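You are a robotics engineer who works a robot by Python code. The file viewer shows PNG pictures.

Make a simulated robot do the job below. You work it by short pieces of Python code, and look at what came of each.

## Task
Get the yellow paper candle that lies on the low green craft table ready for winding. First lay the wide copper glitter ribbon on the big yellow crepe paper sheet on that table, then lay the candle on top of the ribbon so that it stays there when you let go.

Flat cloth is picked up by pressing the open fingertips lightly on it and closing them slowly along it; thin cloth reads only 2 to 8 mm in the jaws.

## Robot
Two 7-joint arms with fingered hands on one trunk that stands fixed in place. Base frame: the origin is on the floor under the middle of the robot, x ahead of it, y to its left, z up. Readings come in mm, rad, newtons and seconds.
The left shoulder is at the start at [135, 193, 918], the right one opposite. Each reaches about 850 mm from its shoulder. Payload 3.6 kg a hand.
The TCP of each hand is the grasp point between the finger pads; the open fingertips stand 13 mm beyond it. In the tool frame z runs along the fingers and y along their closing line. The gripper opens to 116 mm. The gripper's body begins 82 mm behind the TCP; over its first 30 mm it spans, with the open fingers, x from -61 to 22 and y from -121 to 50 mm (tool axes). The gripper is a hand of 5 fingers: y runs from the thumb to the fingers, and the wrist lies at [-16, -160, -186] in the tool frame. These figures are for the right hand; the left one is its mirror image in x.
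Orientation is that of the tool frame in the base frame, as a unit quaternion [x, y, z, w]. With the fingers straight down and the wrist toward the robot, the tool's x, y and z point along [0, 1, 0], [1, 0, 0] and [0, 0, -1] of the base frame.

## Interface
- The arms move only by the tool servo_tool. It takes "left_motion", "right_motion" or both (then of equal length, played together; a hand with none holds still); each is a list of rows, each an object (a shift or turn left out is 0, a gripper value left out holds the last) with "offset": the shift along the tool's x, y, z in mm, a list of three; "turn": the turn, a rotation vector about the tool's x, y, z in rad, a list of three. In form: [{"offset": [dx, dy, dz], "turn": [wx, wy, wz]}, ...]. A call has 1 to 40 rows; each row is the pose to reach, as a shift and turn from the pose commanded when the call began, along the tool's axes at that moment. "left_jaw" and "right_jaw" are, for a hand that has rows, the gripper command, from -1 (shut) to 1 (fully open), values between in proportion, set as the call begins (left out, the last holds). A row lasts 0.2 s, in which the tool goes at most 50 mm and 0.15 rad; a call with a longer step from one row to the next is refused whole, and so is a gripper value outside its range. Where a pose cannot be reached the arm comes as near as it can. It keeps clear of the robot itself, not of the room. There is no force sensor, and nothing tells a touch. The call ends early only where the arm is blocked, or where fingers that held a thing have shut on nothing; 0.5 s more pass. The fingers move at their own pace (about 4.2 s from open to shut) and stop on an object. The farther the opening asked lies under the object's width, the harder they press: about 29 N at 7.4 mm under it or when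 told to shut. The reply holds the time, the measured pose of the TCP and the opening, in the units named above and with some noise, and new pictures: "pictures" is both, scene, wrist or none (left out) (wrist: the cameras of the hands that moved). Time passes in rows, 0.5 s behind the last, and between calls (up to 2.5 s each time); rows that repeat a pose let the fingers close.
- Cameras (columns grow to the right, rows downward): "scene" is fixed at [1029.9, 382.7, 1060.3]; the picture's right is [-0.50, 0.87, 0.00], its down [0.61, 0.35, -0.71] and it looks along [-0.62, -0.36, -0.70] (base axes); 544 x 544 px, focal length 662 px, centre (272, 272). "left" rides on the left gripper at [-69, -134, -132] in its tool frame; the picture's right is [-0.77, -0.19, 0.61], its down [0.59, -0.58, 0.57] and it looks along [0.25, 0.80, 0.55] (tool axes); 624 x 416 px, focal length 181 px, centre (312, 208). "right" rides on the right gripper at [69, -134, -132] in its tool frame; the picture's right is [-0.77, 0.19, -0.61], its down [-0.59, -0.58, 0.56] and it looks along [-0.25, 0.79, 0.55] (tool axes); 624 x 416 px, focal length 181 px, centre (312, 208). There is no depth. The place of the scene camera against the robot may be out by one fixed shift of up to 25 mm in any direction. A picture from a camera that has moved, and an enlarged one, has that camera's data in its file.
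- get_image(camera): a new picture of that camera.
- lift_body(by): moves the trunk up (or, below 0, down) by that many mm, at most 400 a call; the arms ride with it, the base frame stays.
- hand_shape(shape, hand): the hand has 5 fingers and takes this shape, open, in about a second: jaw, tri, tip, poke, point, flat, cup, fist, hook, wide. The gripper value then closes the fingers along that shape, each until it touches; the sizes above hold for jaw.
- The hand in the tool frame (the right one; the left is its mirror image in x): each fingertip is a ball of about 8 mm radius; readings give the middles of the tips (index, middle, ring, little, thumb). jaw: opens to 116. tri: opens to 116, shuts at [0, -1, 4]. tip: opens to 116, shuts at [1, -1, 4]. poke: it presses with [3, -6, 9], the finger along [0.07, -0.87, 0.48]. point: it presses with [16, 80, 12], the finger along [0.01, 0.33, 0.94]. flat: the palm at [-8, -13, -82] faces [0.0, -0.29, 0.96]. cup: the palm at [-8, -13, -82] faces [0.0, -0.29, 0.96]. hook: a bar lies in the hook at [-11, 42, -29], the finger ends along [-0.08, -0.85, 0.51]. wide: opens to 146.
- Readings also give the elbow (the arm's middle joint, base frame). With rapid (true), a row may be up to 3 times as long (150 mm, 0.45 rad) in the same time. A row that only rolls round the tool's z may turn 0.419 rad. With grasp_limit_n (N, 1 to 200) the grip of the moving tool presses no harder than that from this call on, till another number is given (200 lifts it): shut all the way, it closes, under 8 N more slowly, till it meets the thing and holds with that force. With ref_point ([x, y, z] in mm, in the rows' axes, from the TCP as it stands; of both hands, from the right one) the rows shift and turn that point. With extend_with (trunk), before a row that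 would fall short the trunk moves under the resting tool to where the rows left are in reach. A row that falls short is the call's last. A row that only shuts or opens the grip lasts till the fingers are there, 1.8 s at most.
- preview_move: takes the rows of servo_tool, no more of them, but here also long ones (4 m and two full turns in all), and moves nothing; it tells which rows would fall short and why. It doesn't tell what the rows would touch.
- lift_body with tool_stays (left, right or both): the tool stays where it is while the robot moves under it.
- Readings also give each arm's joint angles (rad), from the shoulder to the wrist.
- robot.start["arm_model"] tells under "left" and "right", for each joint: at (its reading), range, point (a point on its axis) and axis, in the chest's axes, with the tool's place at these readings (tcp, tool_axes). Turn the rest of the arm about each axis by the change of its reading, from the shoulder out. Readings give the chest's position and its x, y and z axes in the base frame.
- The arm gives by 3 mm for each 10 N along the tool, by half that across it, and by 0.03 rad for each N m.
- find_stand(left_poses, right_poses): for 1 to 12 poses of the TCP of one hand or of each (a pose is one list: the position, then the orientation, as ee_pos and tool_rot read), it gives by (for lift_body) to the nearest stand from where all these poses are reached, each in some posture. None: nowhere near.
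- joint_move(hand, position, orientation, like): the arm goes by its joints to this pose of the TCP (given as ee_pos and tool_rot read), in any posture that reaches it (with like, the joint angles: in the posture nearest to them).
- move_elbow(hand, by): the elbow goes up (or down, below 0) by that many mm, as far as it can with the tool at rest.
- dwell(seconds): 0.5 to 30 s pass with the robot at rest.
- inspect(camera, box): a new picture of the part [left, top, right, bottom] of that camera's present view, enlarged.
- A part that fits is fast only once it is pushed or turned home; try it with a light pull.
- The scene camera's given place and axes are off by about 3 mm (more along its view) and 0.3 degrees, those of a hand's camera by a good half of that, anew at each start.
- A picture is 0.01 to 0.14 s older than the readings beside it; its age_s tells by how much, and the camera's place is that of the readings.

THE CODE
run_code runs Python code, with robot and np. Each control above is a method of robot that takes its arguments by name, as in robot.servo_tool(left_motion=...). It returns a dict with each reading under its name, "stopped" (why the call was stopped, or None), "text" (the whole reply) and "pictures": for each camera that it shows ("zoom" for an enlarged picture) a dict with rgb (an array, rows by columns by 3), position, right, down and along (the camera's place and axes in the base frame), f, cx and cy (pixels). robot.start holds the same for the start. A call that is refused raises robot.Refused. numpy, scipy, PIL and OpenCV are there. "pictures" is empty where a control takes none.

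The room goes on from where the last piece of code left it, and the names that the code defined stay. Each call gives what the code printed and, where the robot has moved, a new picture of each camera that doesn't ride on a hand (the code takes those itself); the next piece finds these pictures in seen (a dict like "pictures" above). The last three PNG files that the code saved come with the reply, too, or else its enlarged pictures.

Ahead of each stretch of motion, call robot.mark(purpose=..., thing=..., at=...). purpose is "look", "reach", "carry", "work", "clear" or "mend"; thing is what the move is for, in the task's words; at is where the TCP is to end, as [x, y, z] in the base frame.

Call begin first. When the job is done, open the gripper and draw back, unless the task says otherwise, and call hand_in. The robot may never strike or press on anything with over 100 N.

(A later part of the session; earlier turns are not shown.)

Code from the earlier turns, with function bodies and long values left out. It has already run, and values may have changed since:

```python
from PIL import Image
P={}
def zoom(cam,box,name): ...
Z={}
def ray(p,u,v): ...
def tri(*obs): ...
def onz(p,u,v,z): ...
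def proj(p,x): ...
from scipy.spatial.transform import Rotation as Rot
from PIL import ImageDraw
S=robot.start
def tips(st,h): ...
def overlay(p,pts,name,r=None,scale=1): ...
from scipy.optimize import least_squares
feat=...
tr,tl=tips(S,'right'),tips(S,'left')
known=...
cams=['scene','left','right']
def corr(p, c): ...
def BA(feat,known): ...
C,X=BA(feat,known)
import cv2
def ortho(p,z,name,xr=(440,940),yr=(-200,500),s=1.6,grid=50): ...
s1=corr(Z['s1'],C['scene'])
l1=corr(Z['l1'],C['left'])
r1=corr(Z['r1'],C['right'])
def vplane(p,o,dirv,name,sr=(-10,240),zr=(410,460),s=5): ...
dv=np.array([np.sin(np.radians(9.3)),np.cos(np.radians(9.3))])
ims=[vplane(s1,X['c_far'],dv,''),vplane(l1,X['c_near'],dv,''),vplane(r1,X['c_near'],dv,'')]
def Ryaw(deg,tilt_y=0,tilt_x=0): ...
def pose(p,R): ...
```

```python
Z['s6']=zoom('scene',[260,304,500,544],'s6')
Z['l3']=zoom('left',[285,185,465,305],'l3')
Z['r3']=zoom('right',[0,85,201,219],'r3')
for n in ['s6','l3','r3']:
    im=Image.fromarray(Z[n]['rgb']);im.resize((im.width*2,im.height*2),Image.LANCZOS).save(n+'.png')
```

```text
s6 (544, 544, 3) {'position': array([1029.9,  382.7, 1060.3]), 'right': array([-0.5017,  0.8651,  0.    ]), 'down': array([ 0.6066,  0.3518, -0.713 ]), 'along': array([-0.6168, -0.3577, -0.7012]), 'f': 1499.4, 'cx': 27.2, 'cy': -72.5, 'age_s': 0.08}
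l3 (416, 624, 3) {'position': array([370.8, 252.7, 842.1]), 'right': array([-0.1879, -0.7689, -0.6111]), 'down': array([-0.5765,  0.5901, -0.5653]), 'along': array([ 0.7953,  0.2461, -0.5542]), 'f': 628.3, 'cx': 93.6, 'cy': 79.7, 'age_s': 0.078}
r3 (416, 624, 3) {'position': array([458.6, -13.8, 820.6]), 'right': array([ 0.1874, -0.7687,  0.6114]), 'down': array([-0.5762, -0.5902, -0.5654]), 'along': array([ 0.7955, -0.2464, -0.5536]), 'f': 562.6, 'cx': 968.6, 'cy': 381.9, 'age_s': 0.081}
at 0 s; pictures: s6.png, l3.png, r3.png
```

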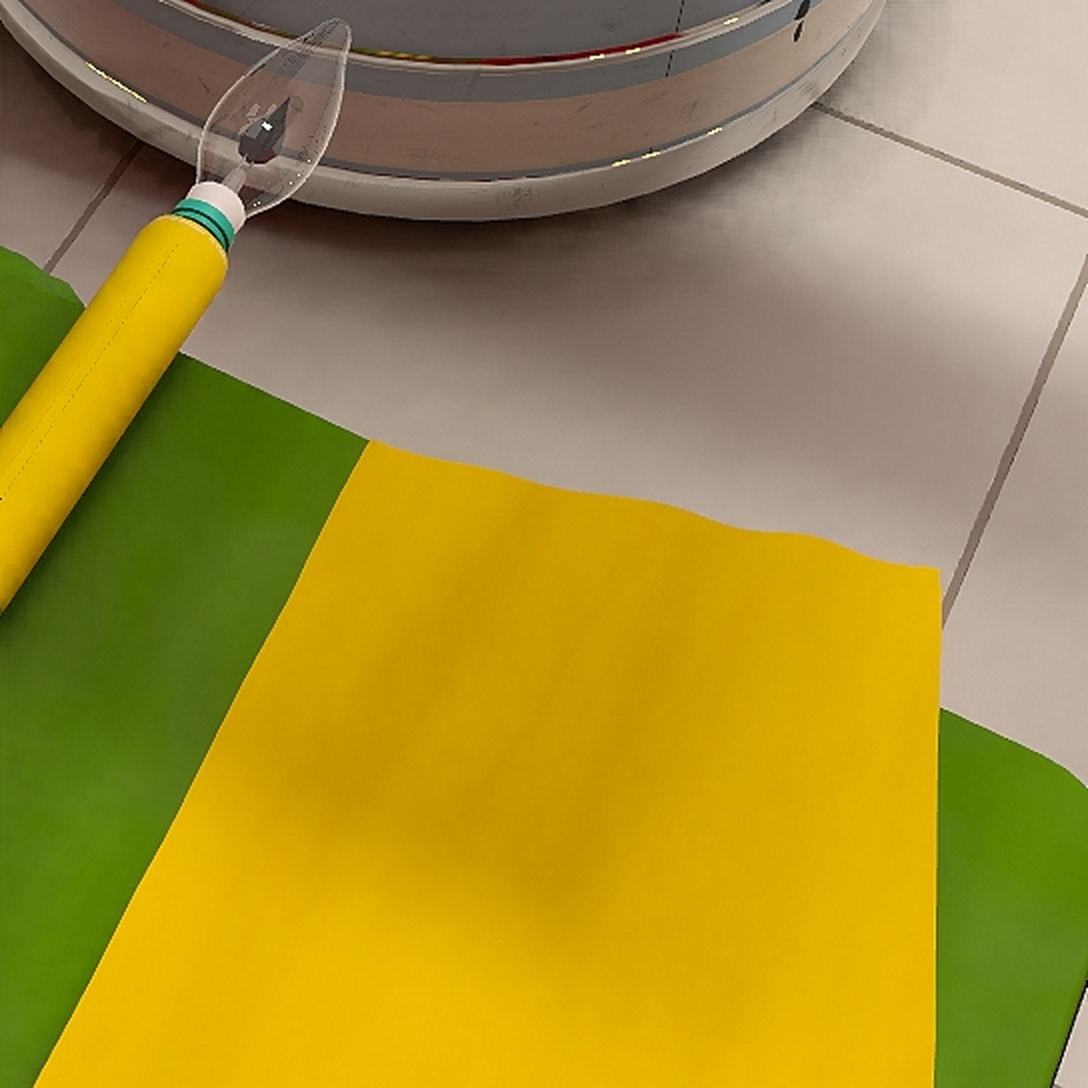

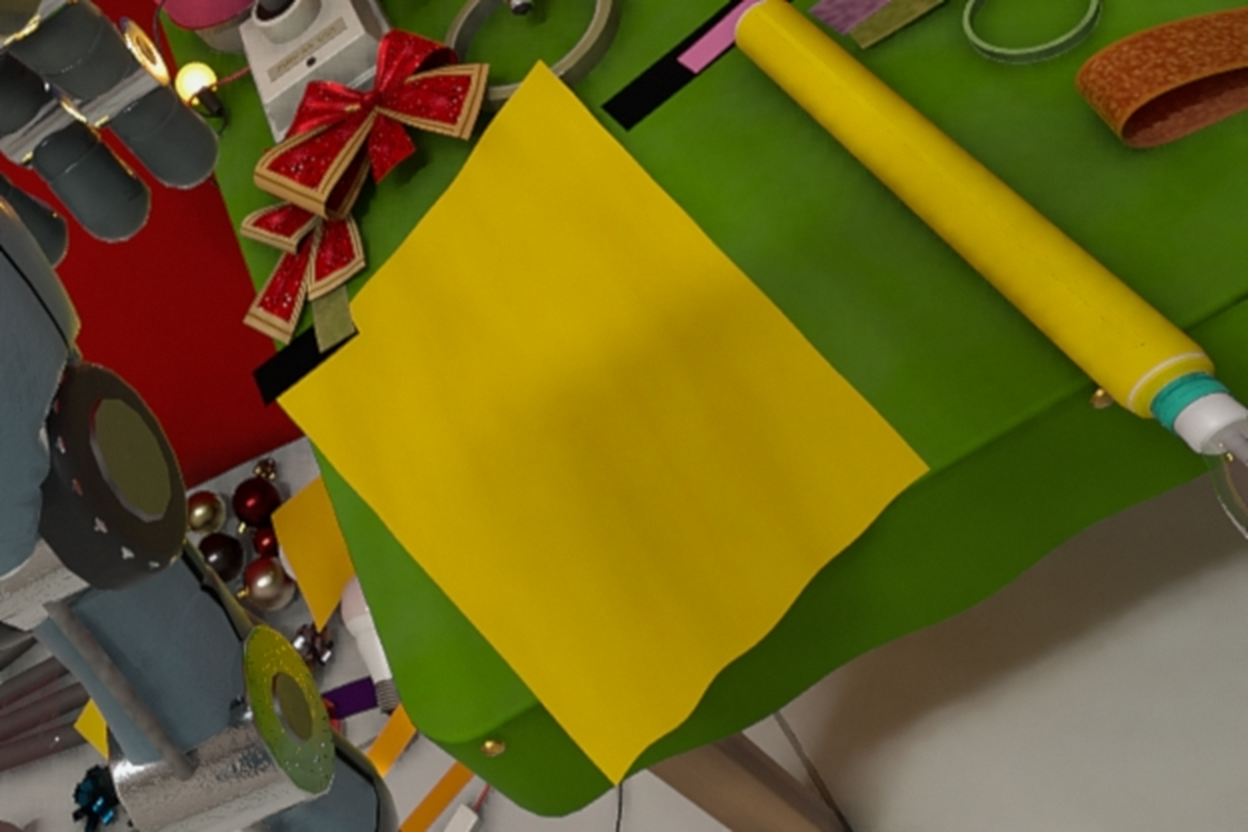

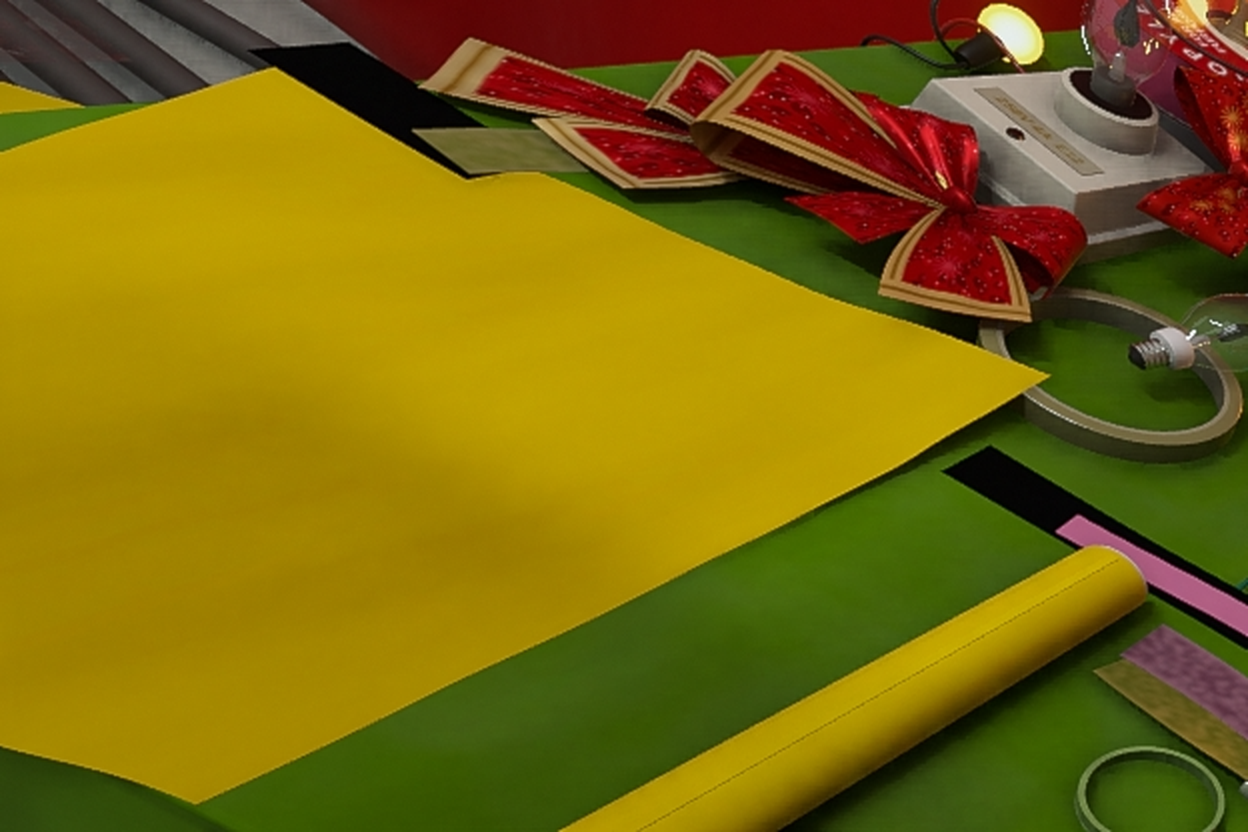

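```python
s6=corr(Z['s6'],C['scene']);l3=corr(Z['l3'],C['left']);r3=corr(Z['r3'],C['right'])
s2=corr(Z['s2'],C['scene']);l2=corr(Z['l2'],C['left']);r2=corr(Z['r2'],C['right'])
from scipy.ndimage import map_coordinates,gaussian_filter1d
def samp(p,pts):
    uv=np.array([proj(p,x) for x in pts])-.5
    return np.stack([map_coordinates(p['rgb'][...,k].astype(float),[uv[:,1],uv[:,0]],order=1,cval=np.nan) for k in range(3)],-1)
def edge_y(p,x,y0,y1,z=422):
    ys=np.arange(y0,y1,.1);c=samp(p,[[x,y,z] for y in ys])[:,0]
    if np.isnan(c).any(): return None
    g=np.abs(gaussian_filter1d(c,5,order=1));return ys[g.argmax()]
for x in range(600,840,20):
    print(x,[None if (e:=edge_y(p,x,215,260)) is None else round(e,1) for p in (s6,l3,r3)],[None if (e:=edge_y(p,x,370,424)) is None else round(e,1) for p in (s6,l3,r3)])
print('candle')
for x in [600,650,700,750]:
    print(x,[(round(edge_y(p,x,135,160,435),1),round(edge_y(p,x,160,185,435),1)) for p in (s2,l2,r2)])
print(onz(s2,114,489,435),onz(s2,344,153,435))
for nm,h,ps in [(f'rib {x},{y} yaw{a} tilt{t}','left',[pose([x,y,440],Ryaw(a,t))]) for x,y,a in [(746,384,-45),(755,362,-53),(770,345,-62)] for t in (-30,-15,0,15,30)]+[(f'candle {x},{y} yaw{a} tilt{t}','left',[pose([x,y,438],Ryaw(a,t))]) for x,y,a in [(665,300,-90),(665,300,-75),(680,300,-100)] for t in (-15,0,15)]:
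    r=robot.find_stand(**{h+'_poses':ps});print(nm,r['text'])
print(Ryaw(-90,15))
```

```text
600 [np.float64(225.4), np.float64(225.9), np.float64(226.1)] [None, np.float64(379.3), None]
620 [np.float64(226.7), np.float64(226.9), np.float64(227.1)] [None, np.float64(385.6), None]
640 [np.float64(228.3), np.float64(228.4), np.float64(228.8)] [np.float64(392.0), np.float64(392.0), None]
660 [np.float64(229.0), np.float64(229.1), np.float64(229.5)] [np.float64(398.7), np.float64(398.5), None]
680 [np.float64(230.3), np.float64(230.2), np.float64(230.7)] [None, np.float64(404.3), None]
700 [np.float64(231.7), np.float64(231.6), np.float64(232.5)] [None, np.float64(410.6), None]
720 [np.float64(232.7), np.float64(232.6), np.float64(233.7)] [None, np.float64(417.0), np.float64(417.9)]
740 [np.float64(233.9), np.float64(233.7), np.float64(235.4)] [None, np.float64(422.6), np.float64(423.3)]
760 [None, np.float64(234.9), np.float64(237.0)] [None, np.float64(410.8), np.float64(388.4)]
780 [None, np.float64(235.8), np.float64(238.9)] [None, np.float64(381.6), np.float64(383.5)]
800 [None, np.float64(237.1), np.float64(242.2)] [None, np.float64(418.7), np.float64(422.6)]
820 [None, np.float64(237.5), np.float64(244.7)] [None, np.float64(397.7), np.float64(404.5)]
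candle
600 [(np.float64(146.6), np.float64(173.9)), (np.float64(147.4), np.float64(174.0)), (np.float64(146.0), np.float64(174.9))]
650 [(np.float64(146.9), np.float64(174.1)), (np.float64(147.4), np.float64(174.0)), (np.float64(146.0), np.float64(174.9))]
700 [(np.float64(147.1), np.float64(174.2)), (np.float64(147.3), np.float64(173.8)), (np.float64(146.1), np.float64(175.1))]
750 [(np.float64(143.6), np.float64(174.4)), (np.float64(147.2), np.float64(173.9)), (np.float64(146.1), np.float64(175.0))]
[778.8 161.1 435. ] [563.3 159.5 435. ]
rib 746,384 yaw-45 tilt-30 by: None
rib 746,384 yaw-45 tilt-15 by: None
rib 746,384 yaw-45 tilt0 by: None
rib 746,384 yaw-45 tilt15 by: -100.0
rib 746,384 yaw-45 tilt30 by: -100.0
rib 755,362 yaw-53 tilt-30 by: None
rib 755,362 yaw-53 tilt-15 by: None
rib 755,362 yaw-53 tilt0 by: None
rib 755,362 yaw-53 tilt15 by: -100.0
rib 755,362 yaw-53 tilt30 by: -100.0
rib 770,345 yaw-62 tilt-30 by: None
rib 770,345 yaw-62 tilt-15 by: None
rib 770,345 yaw-62 tilt0 by: None
rib 770,345 yaw-62 tilt15 by: None
rib 770,345 yaw-62 tilt30 by: -100.0
candle 665,300 yaw-90 tilt-15 by: None
candle 665,300 yaw-90 tilt0 by: None
candle 665,300 yaw-90 tilt15 by: -100.0
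candle 665,300 yaw-75 tilt-15 by: None
candle 665,300 yaw-75 tilt0 by: -100.0
candle 665,300 yaw-75 tilt15 by: -100.0
candle 680,300 yaw-100 tilt-15 by: None
candle 680,300 yaw-100 tilt0 by: None
candle 680,300 yaw-100 tilt15 by: None
[[ 9.65925826e-01  2.22044605e-16  2.58819045e-01]
 [ 2.14478618e-16 -1.00000000e+00  5.74693726e-17]
 [ 2.58819045e-01  0.00000000e+00 -9.65925826e-01]]
at 0 s; pictures: scene
```

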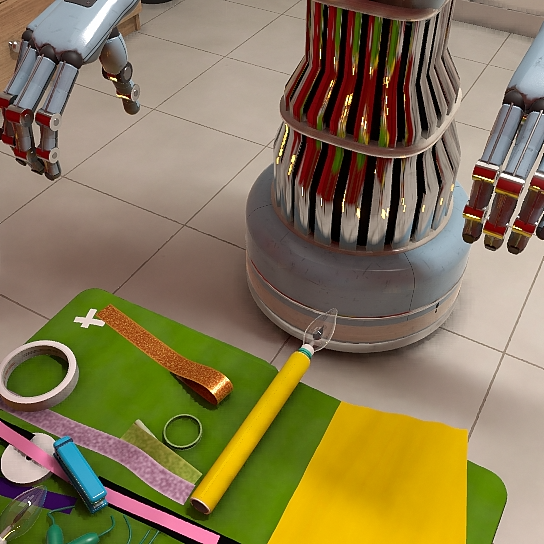

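```python
AM=robot.start['arm_model']
def fk(h,q,full=False):
    m=AM[h];R=np.eye(3);t=np.zeros(3);pts=[]
    for i in range(7):
        a=np.array(m['axis'][i]);a=a/np.linalg.norm(a);p=np.array(m['point'][i])
        pts.append(R@p+t)
        Ri=Rot.from_rotvec(a*(q[i]-m['at'][i])).as_matrix()
        t=t+R@(p-Ri@p);R=R@Ri
    out=(R@np.array(m['tcp'])+t,R@np.array(m['tool_axes']).T)
    return out+(np.array(pts),) if full else out
for e in [0.035,.2,.4,.6,1,2.31,2.513]:
    q=np.array(AM['left']['at']);q[3]=e;pts=fk('left',q,True)[2];print(e,np.linalg.norm(pts[5]-pts[1]).round(1))
for y,z in [(177,440),(177,340),(177,560),(400,440)]:
    out=[]
    for x in range(700,960,20):
        out.append((x,robot.find_stand(left_poses=[pose([x,y,z],Ryaw(0))])['by']))
    print(y,z,out)
```

```text
0.035 601.1
0.2 603.0
0.4 599.8
0.6 590.6
1 554.7
2.31 296.6
2.513 242.1
177 440 [(700, -100.0), (720, -100.0), (740, -100.0), (760, -100.0), (780, -100.0), (800, -100.0), (820, -100.0), (840, -100.0), (860, -100.0), (880, None), (900, None), (920, None), (940, None)]
177 340 [(700, -100.0), (720, -100.0), (740, -100.0), (760, -100.0), (780, -100.0), (800, -100.0), (820, -100.0), (840, None), (860, None), (880, None), (900, None), (920, None), (940, None)]
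177 560 [(700, 0.0), (720, 0.0), (740, 0.0), (760, -100.0), (780, -100.0), (800, -100.0), (820, -100.0), (840, -100.0), (860, -100.0), (880, -100.0), (900, -100.0), (920, None), (940, None)]
400 440 [(700, -100.0), (720, -100.0), (740, -100.0), (760, -100.0), (780, -100.0), (800, -100.0), (820, -100.0), (840, None), (860, None), (880, None), (900, None), (920, None), (940, None)]
at 0 s; pictures: scene
```

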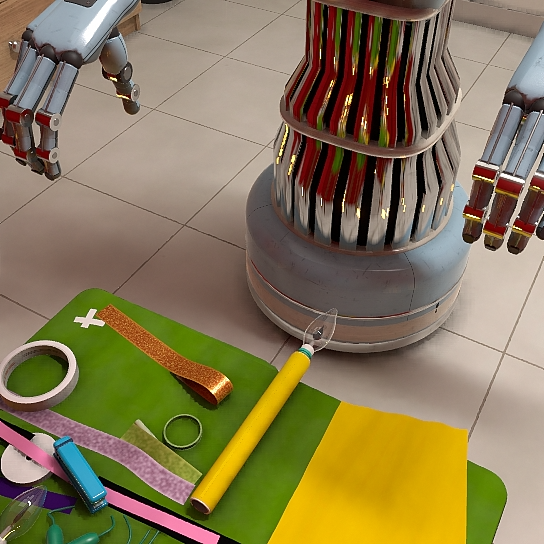

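```python
ang=np.radians(10.4);dR=np.array([np.sin(ang),np.cos(ang),0]);tail=(X['c_near']+X['c_far'])/2
G=tail+172*dR;print(G)
robot.mark(purpose='reach',thing='wide copper glitter ribbon',at=[float(G[0]),float(G[1]),440.])
st=robot.lift_body(by=-112,tool_stays='right')
print(st['text'])
```

```text
[646.90190927  61.20946399 422.3115838 ]
time_s: 2.4
left_ee_pos: [505.9, 319.7, 575.8]
left_tool_rot: [0.706, 0.707, -0.025, -0.022]
left_width: 115.9
left_shape: jaw
left_fingertips: [[-9.0, 65.8, 4.9], [10.4, 66.6, 4.0], [27.9, 66.3, 0.2], [44.0, 66.0, -20.1], [0.1, -67.3, 3.6]]
left_joint angles: [-0.855, 1.506, 1.075, 2.512, 0.705, -0.763, 1.157]
left_elbow: [137.4, 498.9, 869.6]
right_ee_pos: [592.5, -83.8, 686.6]
right_tool_rot: [0.707, 0.707, 0.0, 0.001]
right_width: 115.8
right_shape: jaw
right_fingertips: [[8.9, 65.7, 5.0], [-9.9, 66.3, 4.7], [-28.0, 66.2, 0.7], [-44.4, 66.1, -20.1], [0.1, -65.9, 3.8]]
right_joint angles: [1.604, 1.009, -0.597, 2.491, 0.819, -2.016, 1.377]
right_elbow: [462.2, -357.2, 748.2]
trunk travel left (down, up): [-7.0, 755.0]
chest position: [164.3, 0.1, 814.9]
chest axes: [[0.8372, -0.0003, -0.5469], [0.0002, 1.0, -0.0002], [0.5469, 0.0, 0.8372]]
at 2 s; pictures: scene
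```

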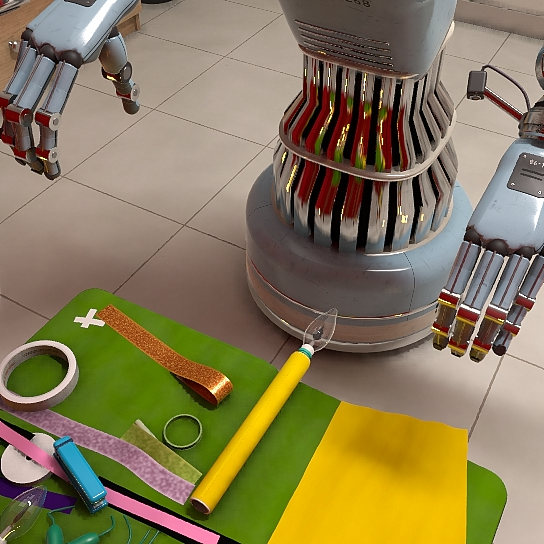

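```python
from scipy.interpolate import PchipInterpolator
from scipy.spatial.transform import Slerp
def meas(st,h='left'): return np.array(st[h+'_ee_pos'],float),Rot.from_quat(st[h+'_tool_rot']).as_matrix()
cmd=meas(st)
def rows_of(poses,base=None):
    p0,R0=base or cmd
    return [{'offset':[float(v) for v in R0.T@(np.array(p)-p0)],'turn':[float(v) for v in Rot.from_matrix(R0.T@R).as_rotvec()]} for p,R in poses]
def path(way,v=35,w=0.11,nmin=2):
    W=[cmd]+[(np.array(p,float),R) for p,R in way]
    d=[max(np.linalg.norm(b[0]-a[0])/v,Rot.from_matrix(a[1].T@b[1]).magnitude()/w,1e-3) for a,b in zip(W,W[1:])]
    t=np.concatenate([[0],np.cumsum(d)])
    f=PchipInterpolator(t,np.array([a[0] for a in W]));s=Slerp(t,Rot.from_matrix([a[1] for a in W]))
    n=max(nmin,int(np.ceil(t[-1]*1.5)));u=np.arange(1,n+1)/n;u=np.clip((3*u**2-2*u**3)*t[-1],0,t[-1])
    return [(f(x),s(x).as_matrix()) for x in u]
def jaw(w): return float(np.clip(w/58-1,-1,1))
def brief(st):
    print('stopped',st['stopped'],'t',st['time_s']);print({k:st[k] for k in ['left_ee_pos','left_tool_rot','left_width','left_fingertips','left_joint angles','left_elbow']});print('tips',tips(st,'left').round(1).tolist())
def play(poses,width=None,**kw):
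    global cmd,st
    if width is not None: kw['left_jaw']=jaw(width)
    st=robot.servo_tool(left_motion=rows_of(poses),**kw)
    if st['stopped']: print(st['text']);cmd=meas(st)
    else: cmd=(np.array(poses[-1][0],float),poses[-1][1])
    brief(st);m=meas(st);print('err',(m[0]-cmd[0]).round(1),Rot.from_matrix(m[1]@cmd[1].T).as_rotvec().round(3))
    return st
TILT=18
Rg=Ryaw(-10.4,TILT);Gp=np.array([G[0],G[1]-1,440.5])
a2=np.radians(47);d2=np.array([np.sin(a2),np.cos(a2),0]);Pl=np.array([605,250,441])+171*d2
plan=[(Gp+[0,0,50],Rg),(Gp,Rg),(Gp+[0,0,90],Rg),(Pl+[0,0,80],Ryaw(-47,TILT)),(Pl,Ryaw(-47,TILT)),(Pl+[0,0,70],Ryaw(-47,TILT)),([645,160,500],Ryaw(-90,10)),([645,160,439],Ryaw(-90,10)),([645,160,490],Ryaw(-90,10)),([667,300,490],Ryaw(-79,10)),([667,300,440],Ryaw(-79,10)),([667,300,540],Ryaw(-79,10))]
print(robot.preview_move(left_motion=rows_of(plan))['text'])
def shot(c,name,k=2):
    p=robot.get_image(camera=c)['pictures'][c];im=Image.fromarray(p['rgb']);im.resize((im.width*k,im.height*k),Image.LANCZOS).save(name+'.png');return p
P['left1']=shot('left','left1')
ortho(corr(P['left1'],C['left']),422,'o_left')
```

```text
left hand would fall short: row 1, 2, 3, 4, 8 (row 1: joint 1, 4 at its end (1 is at the shoulder); short by 286.0 mm and 0.367 rad; another posture of the arm reaches the last pose; with extend_with the robot looks for a place from which the rows are in reach)
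left fingertips at the last pose, as now bent (base frame): [[672.0, 235.0, 533.0], [690.0, 239.0, 537.0], [707.0, 242.0, 544.0], [719.0, 244.0, 567.0], [655.0, 368.0, 536.0]]
at 2 s; pictures: scene, left1.png, o_left.png
```

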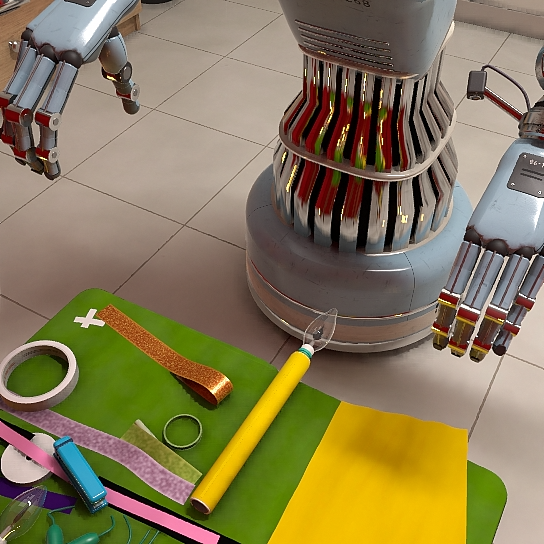

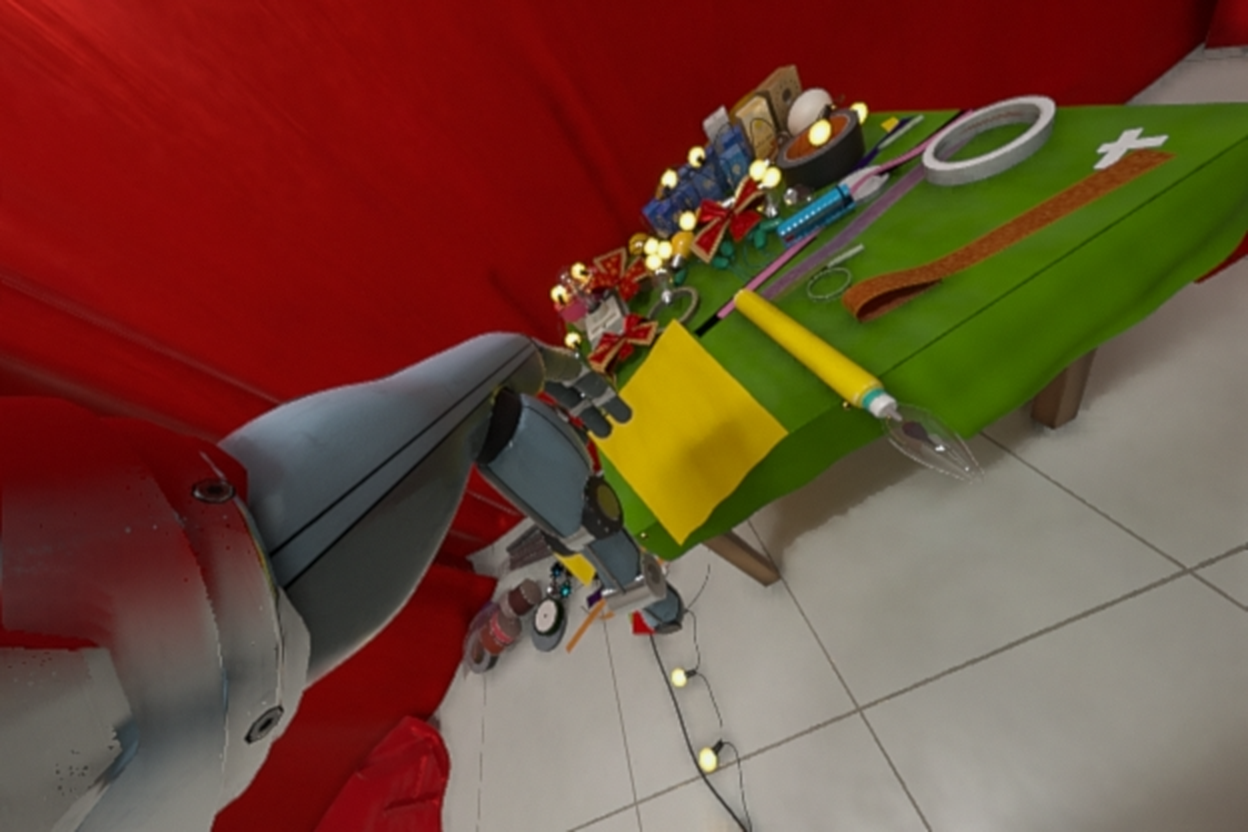

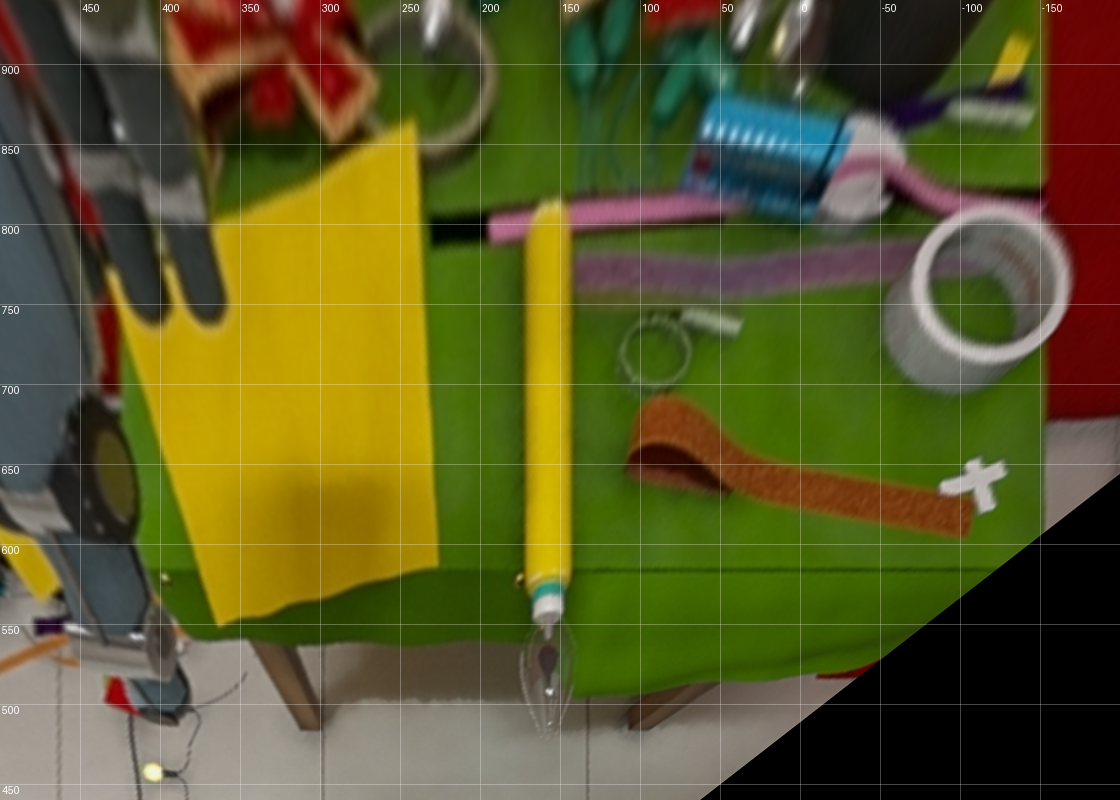

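```python
def chest(st): return np.array(st['chest position']),np.array(st['chest axes']).T
def ik(p,R,q0,h='left',reg=1.0):
    cp,cR=chest(st);rg=np.array(AM[h]['range'])
    def f(q):
        a,B=fk(h,q);return np.concatenate([cR@a+cp-p,200*Rot.from_matrix((cR@B)@R.T).as_rotvec(),reg*(q-q0)])
    s=least_squares(f,np.clip(q0,rg[:,0]+1e-3,rg[:,1]-1e-3),bounds=(rg[:,0],rg[:,1]))
    return s.x,np.linalg.norm(s.fun[:6]),cR@fk(h,s.x,True)[2][3]+cp
for via in [[600,270,545],[630,260,530],[650,280,520]]:
    ps=path([(via,Ryaw(-4,5)),(Gp+[10,70,70],Ryaw(-9,14)),(Gp+[0,0,45],Rg)])
    print(via,len(ps),robot.preview_move(left_motion=rows_of(ps+plan[1:]))['text'])
q=np.array(st['left_joint angles'])
for p,R in ps[::2]+plan[1:]:
    q,e,el=ik(np.array(p),R,q);print(np.round(p),q.round(2),round(e,2),el.round())
```

```text
[600, 270, 545] 15 left hand would fall short: row 11, 12, 13, 14, 15, 16, 17, 18, 22 (row 11: joint 1, 2 at its end (1 is at the shoulder); short by 18.0 mm and 0.017 rad; another posture of the arm reaches the last pose; with extend_with the robot looks for a place from which the rows are in reach)
left fingertips at the last pose, as now bent (base frame): [[672.0, 235.0, 533.0], [690.0, 239.0, 537.0], [707.0, 242.0, 544.0], [719.0, 244.0, 567.0], [655.0, 368.0, 536.0]]
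[630, 260, 530] 16 left hand would fall short: row 12, 13, 14, 15, 16, 17, 18, 19, 23 (row 12: joint 1, 2 at its end (1 is at the shoulder); short by 23.0 mm and 0.017 rad; another posture of the arm reaches the last pose; with extend_with the robot looks for a place from which the rows are in reach)
left fingertips at the last pose, as now bent (base frame): [[672.0, 235.0, 533.0], [690.0, 239.0, 537.0], [707.0, 242.0, 544.0], [719.0, 244.0, 567.0], [655.0, 368.0, 536.0]]
[650, 280, 520] 17 left hand would fall short: row 13, 14, 15, 16, 17, 18, 19, 20, 24 (row 13: joint 1, 2 at its end (1 is at the shoulder); short by 24.0 mm and 0.017 rad; another posture of the arm reaches the last pose; with extend_with the robot looks for a place from which the rows are in reach)
left fingertips at the last pose, as now bent (base frame): [[672.0, 235.0, 533.0], [690.0, 239.0, 537.0], [707.0, 242.0, 544.0], [719.0, 244.0, 567.0], [655.0, 368.0, 536.0]]
[511. 320. 574.] [-0.84  1.53  1.06  2.5   0.69 -0.76  1.18] 0.0 [145. 499. 869.]
[548. 318. 560.] [-0.81  1.68  0.99  2.39  0.61 -0.74  1.28] 0.0 [191. 498. 873.]
[604. 308. 540.] [-0.83  1.92  0.95  2.22  0.48 -0.69  1.48] 0.0 [263. 483. 883.]
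[646. 287. 523.] [-0.89  2.12  0.97  2.09  0.37 -0.69  1.63] 0.0 [320. 459. 884.]
[654. 243. 516.] [-0.91  2.27  0.99  2.11  0.35 -0.83  1.69] 0.0 [359. 434. 881.]
[656. 168. 514.] [-0.9   2.51  1.04  2.12  0.41 -1.03  1.73] 0.0 [413. 381. 877.]
[656. 110. 506.] [-1.15  2.57  1.36  2.1   0.41 -1.14  1.56] 17.56 [423. 375. 834.]
[650.  74. 492.] [-1.15  2.57  1.35  2.12  0.38 -1.08  1.56] 45.97 [423. 376. 834.]
[647.  60. 485.] [-1.15  2.57  1.34  2.13  0.36 -1.05  1.57] 56.93 [423. 376. 834.]
[647.  60. 440.] [-1.15  2.57  1.23  2.08  0.27 -0.93  1.66] 74.73 [422. 377. 831.]
[647.  60. 530.] [-1.15  2.57  1.46  2.17  0.46 -1.17  1.47] 43.15 [424. 374. 837.]
[730. 367. 521.] [-1.15  2.23  1.13  1.32  0.06  0.38  1.22] 0.02 [346. 447. 859.]
[730. 367. 441.] [-1.15  2.46  0.75  1.16  0.92  0.51  0.55] 0.03 [394. 409. 832.]
[730. 367. 511.] [-0.82  2.36  0.55  1.32  0.75  0.46  0.74] 0.01 [375. 420. 884.]
[645 160 500] [-0.83  2.57  0.71  1.42  0.29  0.76  0.86] 0.01 [421. 370. 881.]
[645 160 439] [-1.15  2.57  1.01  1.33  0.11  0.7   0.88] 5.02 [420. 381. 826.]
[645 160 490] [-1.01  2.51  0.96  1.4   0.05  0.74  1.  ] 0.0 [412. 387. 856.]
[667 300 490] [-1.14  2.4   0.97  1.11  0.14  0.95  0.93] 0.01 [386. 417. 842.]
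[667 300 440] [-1.15  2.57  0.68  0.99  0.51  1.    0.7 ] 1.23 [415. 387. 821.]
[667 300 540] [-0.77  2.41  0.55  1.21  0.32  0.99  0.9 ] 0.01 [386. 407. 890.]
at 2 s; pictures: scene
```

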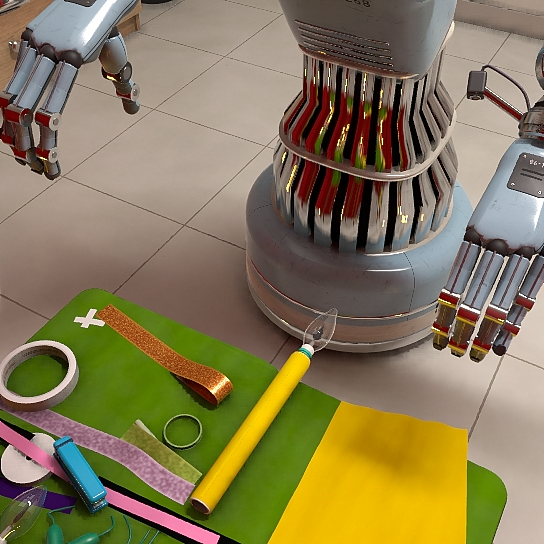

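```python
q0=np.array(st['left_joint angles']);cp,cR=chest(st)
pre=Gp+[0,25,85]
cands=[]
for seed in [[1.0,0.8,-0.4,2,0.5,-1.2,1.2],[0.6,0.6,-0.1,2,0.8,-1.3,0.8],[1.4,0.9,-0.9,2,0.3,-1.3,1.5]]:
    q1,e,el=ik(pre,Rg,np.array(seed));cands.append(q1);print(q1.round(2),round(e,2),el.round())
    for u in np.linspace(0,1,9):
        a,B,pts=fk('left',q0+(q1-q0)*u,True);print('   ',(cR@a+cp).round(),(cR@B)[:,2].round(2),(cR@pts[5]+cp).round())
    q=q1
    for p,R in plan:
        q,e,el=ik(np.array(p),R,q);print(np.round(p),q.round(2),round(e,2),el.round())
```

```text
[ 1.23  0.83 -0.8   2.23  0.18 -1.72  0.88] 0.01 [415. 344. 633.]
    [506. 322. 576.] [-0.07 -0.   -1.  ] [359. 338. 772.]
    [513. 358. 563.] [-0.04  0.03 -1.  ] [360. 350. 755.]
    [522. 373. 540.] [-0.04  0.03 -1.  ] [369. 350. 732.]
    [536. 362. 513.] [-0.06  0.02 -1.  ] [387. 337. 708.]
    [557. 328. 489.] [-0.08  0.01 -1.  ] [412. 307. 687.]
    [582. 275. 475.] [-0.1   0.02 -1.  ] [441. 262. 676.]
    [608. 212. 477.] [-0.09  0.07 -0.99] [466. 204. 677.]
    [630. 146. 494.] [-0.05  0.17 -0.98] [481. 139. 689.]
    [647.  85. 525.] [ 0.06  0.3  -0.95] [482.  73. 708.]
[647.  60. 490.] [ 1.22  0.75 -0.89  2.14  0.08 -1.68  0.91] 0.0 [413. 323. 614.]
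[647.  60. 440.] [ 1.16  0.73 -0.95  2.05 -0.01 -1.57  0.96] 0.0 [397. 323. 598.]
[647.  60. 530.] [ 1.29  0.76 -0.83  2.2   0.16 -1.78  0.88] 0.0 [428. 320. 629.]
[730. 367. 521.] [ 0.83  0.87  0.35  1.47  1.23 -1.26 -1.05] 0.03 [320. 406. 610.]
[730. 367. 441.] [ 0.8   0.78  0.32  1.34  1.22 -1.13 -1.22] 0.0 [312. 386. 585.]
[730. 367. 511.] [ 0.83  0.86  0.35  1.46  1.23 -1.24 -1.07] 0.0 [319. 403. 606.]
[645 160 500] [ 0.97  0.74  0.07  1.58  1.47 -1.59 -1.26] 0.0 [358. 359. 591.]
[645 160 439] [ 0.92  0.69  0.04  1.48  1.42 -1.51 -1.4 ] 0.0 [345. 349. 575.]
[645 160 490] [ 0.96  0.73  0.07  1.57  1.46 -1.57 -1.28] 0.0 [355. 358. 589.]
[667 300 490] [ 0.92  0.88  0.24  1.3   1.53 -1.6  -1.45] 0.0 [342. 399. 618.]
[667 300 440] [ 0.9   0.83  0.21  1.2   1.5  -1.54 -1.57] 0.0 [339. 389. 605.]
[667 300 540] [ 0.95  0.94  0.26  1.36  1.57 -1.65 -1.34] 0.0 [349. 409. 635.]
[ 1.07  0.64 -0.59  2.22  0.04 -1.75  0.62] 0.01 [382. 311. 578.]
    [506. 322. 576.] [-0.07 -0.   -1.  ] [359. 338. 772.]
    [513. 371. 568.] [-0.03  0.07 -1.  ] [357. 355. 758.]
    [518. 398. 548.] [-0.02  0.1  -0.99] [362. 360. 735.]
    [528. 397. 520.] [-0.04  0.11 -0.99] [376. 351. 708.]
    [548. 369. 492.] [-0.06  0.1  -0.99] [400. 325. 684.]
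    [575. 316. 473.] [-0.08  0.1  -0.99] [430. 280. 668.]
    [605. 246. 471.] [-0.08  0.13 -0.99] [459. 220. 668.]
    [631. 166. 489.] [-0.04  0.2  -0.98] [479. 149. 682.]
    [647.  85. 525.] [ 0.06  0.3  -0.95] [482.  73. 708.]
[647.  60. 490.] [ 1.06  0.58 -0.68  2.14 -0.06 -1.69  0.66] 0.0 [376. 294. 565.]
[647.  60. 440.] [ 0.99  0.58 -0.73  2.04 -0.13 -1.55  0.72] 0.0 [355. 299. 553.]
[647.  60. 530.] [ 1.13  0.58 -0.63  2.19  0.   -1.8   0.63] 0.0 [395. 288. 577.]
[730. 367. 521.] [ 0.88  0.78  0.46  1.48  1.12 -1.36 -1.09] 0.02 [331. 384. 594.]
[730. 367. 441.] [ 0.84  0.69  0.43  1.34  1.11 -1.23 -1.26] 0.0 [320. 365. 572.]
[730. 367. 511.] [ 0.87  0.77  0.45  1.46  1.12 -1.34 -1.11] 0.0 [329. 382. 591.]
[645 160 500] [ 0.98  0.65  0.17  1.58  1.37 -1.69 -1.27] 0.0 [361. 337. 577.]
[645 160 439] [ 0.93  0.6   0.14  1.48  1.33 -1.6  -1.42] 0.0 [346. 328. 562.]
[645 160 490] [ 0.97  0.64  0.16  1.57  1.37 -1.67 -1.3 ] 0.0 [358. 336. 575.]
[667 300 490] [ 0.94  0.81  0.34  1.3   1.42 -1.68 -1.46] 0.0 [349. 383. 606.]
[667 300 440] [ 0.92  0.76  0.31  1.2   1.39 -1.61 -1.58] 0.0 [344. 374. 594.]
[667 300 540] [ 0.98  0.86  0.35  1.36  1.46 -1.74 -1.35] 0.0 [357. 392. 622.]
[ 1.5   0.99 -1.12  2.24  0.32 -1.65  1.17] 0.0 [448. 360. 706.]
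    [506. 322. 576.] [-0.07 -0.   -1.  ] [359. 338. 772.]
    [514. 343. 557.] [-0.06 -0.02 -1.  ] [363. 345. 752.]
    [525. 342. 531.] [-0.06 -0.06 -1.  ] [376. 339. 727.]
    [542. 318. 504.] [-0.08 -0.09 -0.99] [397. 319. 704.]
    [563. 275. 484.] [-0.11 -0.11 -0.99] [424. 284. 687.]
    [585. 221. 475.] [-0.13 -0.08 -0.99] [450. 236. 680.]
    [606. 166. 479.] [-0.12  0.   -0.99] [470. 180. 684.]
    [626. 118. 496.] [-0.06  0.13 -0.99] [481. 124. 695.]
    [647.  85. 525.] [ 0.06  0.3  -0.95] [482.  73. 708.]
[647.  60. 490.] [ 1.47  0.89 -1.19  2.15  0.23 -1.64  1.2 ] 0.0 [453. 336. 682.]
[647.  60. 440.] [ 1.4   0.85 -1.25  2.06  0.12 -1.55  1.24] 0.0 [442. 332. 659.]
[647.  60. 530.] [ 1.53  0.91 -1.13  2.21  0.32 -1.71  1.17] 0.0 [461. 336. 701.]
[730. 367. 521.] [ 0.79  0.99  0.23  1.47  1.35 -1.13 -1.01] 0.03 [310. 429. 633.]
[730. 367. 441.] [ 0.77  0.88  0.19  1.34  1.34 -1.02 -1.18] 0.0 [305. 408. 604.]
[730. 367. 511.] [ 0.79  0.98  0.23  1.46  1.35 -1.12 -1.03] 0.0 [309. 427. 629.]
[645 160 500] [ 0.97  0.85 -0.04  1.58  1.57 -1.48 -1.25] 0.0 [356. 382. 610.]
[645 160 439] [ 0.92  0.79 -0.08  1.48  1.53 -1.41 -1.39] 0.0 [345. 370. 592.]
[645 160 490] [ 0.96  0.84 -0.05  1.57  1.57 -1.46 -1.28] 0.0 [354. 380. 607.]
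[667 300 490] [ 0.9   0.97  0.13  1.3   1.65 -1.5  -1.45] 0.0 [336. 416. 634.]
[667 300 440] [ 0.89  0.91  0.1   1.2   1.61 -1.45 -1.57] 0.0 [335. 404. 619.]
[667 300 540] [ 0.93  1.03  0.15  1.36  1.69 -1.55 -1.35] 0.0 [342. 426. 653.]
at 2 s; pictures: none, as the robot has not moved
```

```python
pre=np.array([645,100,555.])
q1,e,el=ik(pre,Rg,np.array([1.4,0.97,-0.95,2.25,0.35,-1.7,1.05]));print(q1.round(2),e,el)
print([(cR@fk('left',q0+(q1-q0)*u)[0]+cp).round().tolist() for u in np.linspace(0,1,9)])
robot.mark(purpose='reach',thing='wide copper glitter ribbon',at=[float(v) for v in Gp])
try:
    st=robot.joint_move(hand='left',position=pre.tolist(),orientation=Rot.from_matrix(Rg).as_quat().tolist(),like=q1.tolist())
    print(st['text']);cmd=(pre,Rg)
    print(robot.preview_move(left_motion=rows_of(plan))['text'])
    P['left2']=shot('left','left2')
except robot.Refused as ex: print('refused',ex)
```

```text
[ 1.41  1.   -0.93  2.3   0.36 -1.71  1.04] 0.0003633326724465534 [435.23939162 370.46645919 695.97394988]
[[506.0, 322.0, 576.0], [514.0, 343.0, 562.0], [526.0, 345.0, 542.0], [543.0, 326.0, 521.0], [564.0, 289.0, 505.0], [587.0, 241.0, 499.0], [608.0, 188.0, 505.0], [628.0, 139.0, 524.0], [645.0, 100.0, 555.0]]
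time_s: 6.7
left_ee_pos: [644.8, 100.2, 555.0]
left_tool_rot: [0.759, 0.632, 0.12, -0.099]
left_width: 115.9
left_shape: jaw
left_fingertips: [[-9.0, 65.8, 4.9], [10.4, 66.6, 4.0], [27.9, 66.3, 0.2], [44.0, 66.0, -20.1], [0.1, -67.3, 3.6]]
left_joint angles: [1.374, 0.981, -0.881, 2.3, 0.34, -1.719, 1.004]
left_elbow: [432.9, 369.8, 683.8]
right_ee_pos: [592.8, -83.9, 686.6]
right_tool_rot: [0.707, 0.707, 0.0, -0.001]
right_width: 115.8
right_shape: jaw
right_fingertips: [[8.9, 65.7, 5.0], [-9.9, 66.3, 4.7], [-28.0, 66.2, 0.7], [-44.4, 66.1, -20.1], [0.1, -65.9, 3.8]]
right_joint angles: [1.614, 1.016, -0.602, 2.491, 0.827, -2.012, 1.384]
right_elbow: [463.3, -362.7, 748.5]
trunk travel left (down, up): [-7.0, 755.0]
chest position: [165.8, 0.4, 814.2]
chest axes: [[0.8363, 0.0001, -0.5482], [-0.0001, 1.0, 0.0001], [0.5482, 0.0, 0.8363]]
every row is in reach
left fingertips at the last pose, as now bent (base frame): [[672.0, 234.0, 533.0], [690.0, 237.0, 538.0], [707.0, 240.0, 545.0], [719.0, 243.0, 567.0], [655.0, 366.0, 536.0]]
at 7 s; pictures: scene, left2.png
```

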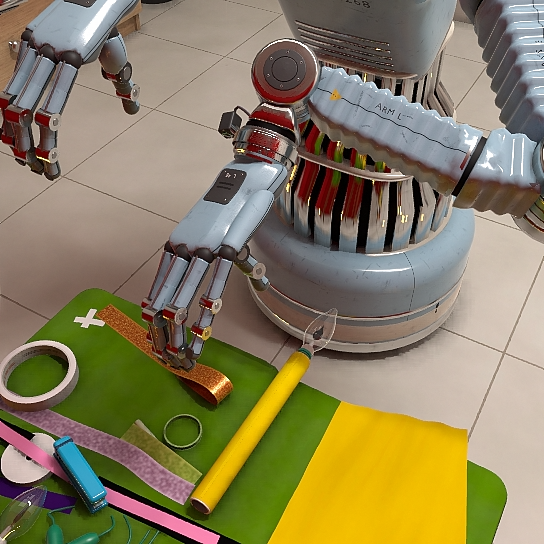

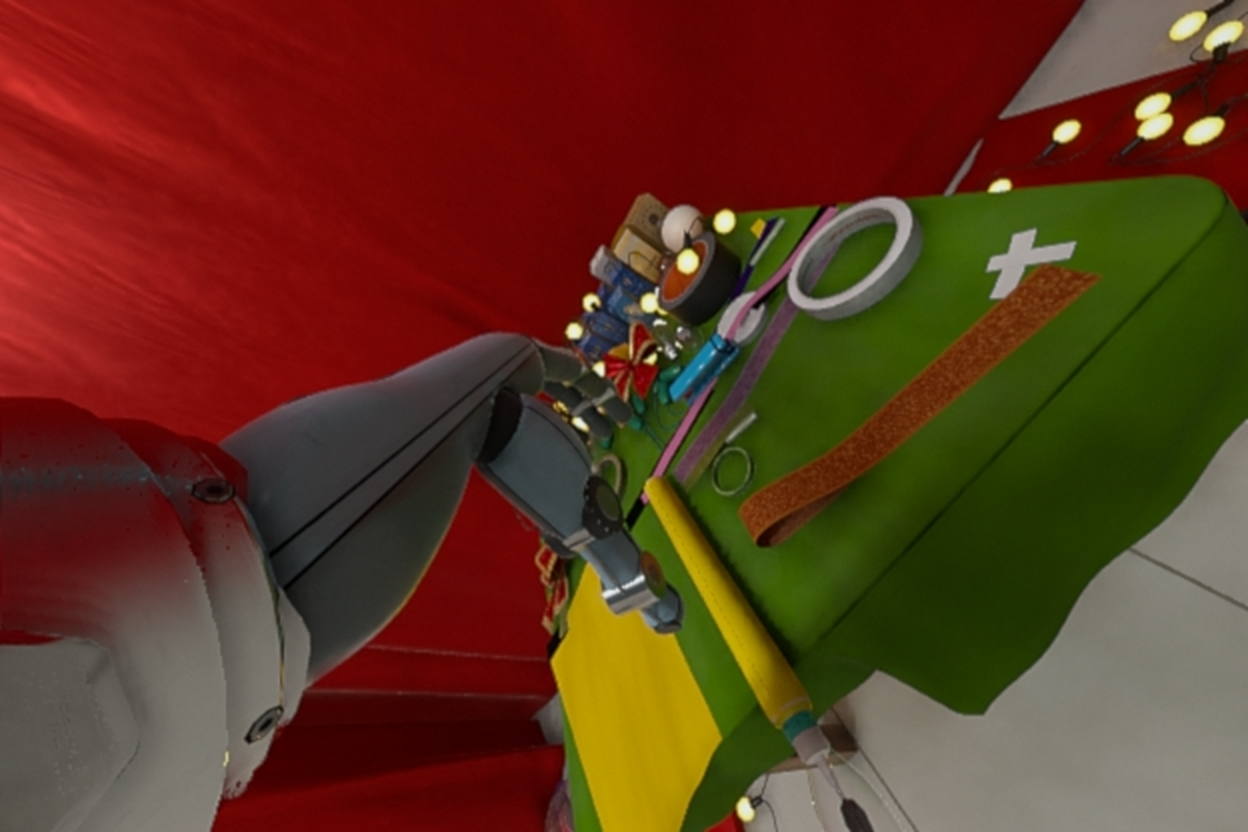

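```python
lc=corr(P['left2'],C['left'])
print(onz(lc,1101/2,277/2,422.3),onz(lc,1043/2,264/2,422.3),X['c_near'],X['c_far'])
ps=path([(Gp+[0,6,55],Rg),(Gp+[0,0,22],Rg)],v=19)
play(ps,width=48)
P['left3']=shot('left','left3')
def zoom_at(cam,x,half,name,k=2):
    p=corr(robot.get_image(camera=cam)['pictures'][cam],C[cam]);u,v=proj(p,x);H,W=p['rgb'].shape[:2]
    hx=half*W/H;u=np.clip(u,hx,W-hx);v=np.clip(v,half,H-half)
    z=robot.inspect(camera=cam,box=[int(round(a)) for a in (u-hx,v-half,u+hx,v+half)])['pictures']['zoom']
    im=Image.fromarray(z['rgb']);im.resize((im.width*k,im.height*k),Image.LANCZOS).save(name+'.png')
    return corr(z,C[cam])
zl=zoom_at('left',Gp,60,'zl');zs=zoom_at('scene',Gp,55,'zs')
overlay(zl,tips(st,'left'),'zl',8,2);overlay(zs,tips(st,'left'),'zs',8,2)
```

```text
[ 603.3 -106.2  422.3] [ 627.8 -110.8  422.3] [ 603.71814581 -105.6255591   422.40737578] [ 627.98708678 -110.30409889  422.21579181]
stopped None t 8.9
{'left_ee_pos': [646.9, 59.0, 462.4], 'left_tool_rot': [0.759, 0.632, 0.119, -0.099], 'left_width': 49.5, 'left_fingertips': [[-8.7, 31.0, 5.3], [10.0, 31.9, 4.9], [26.7, 32.9, 0.0], [44.0, 35.5, -17.2], [0.1, -33.1, 5.2]], 'left_joint angles': [1.293, 0.812, -1.058, 2.103, 0.094, -1.611, 1.072], 'left_elbow': [424.5, 330.4, 634.5]}
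tips [[676.2, 46.8, 454.7], [680.3, 64.1, 460.8], [683.9, 78.0, 470.6], [688.4, 88.6, 492.2], [614.7, 66.7, 457.5]]
err [-0.  -1.2 -0.1] [-0.003  0.    -0.001]
at 9 s; pictures: scene, left3.png, zl.png, zs.png
```

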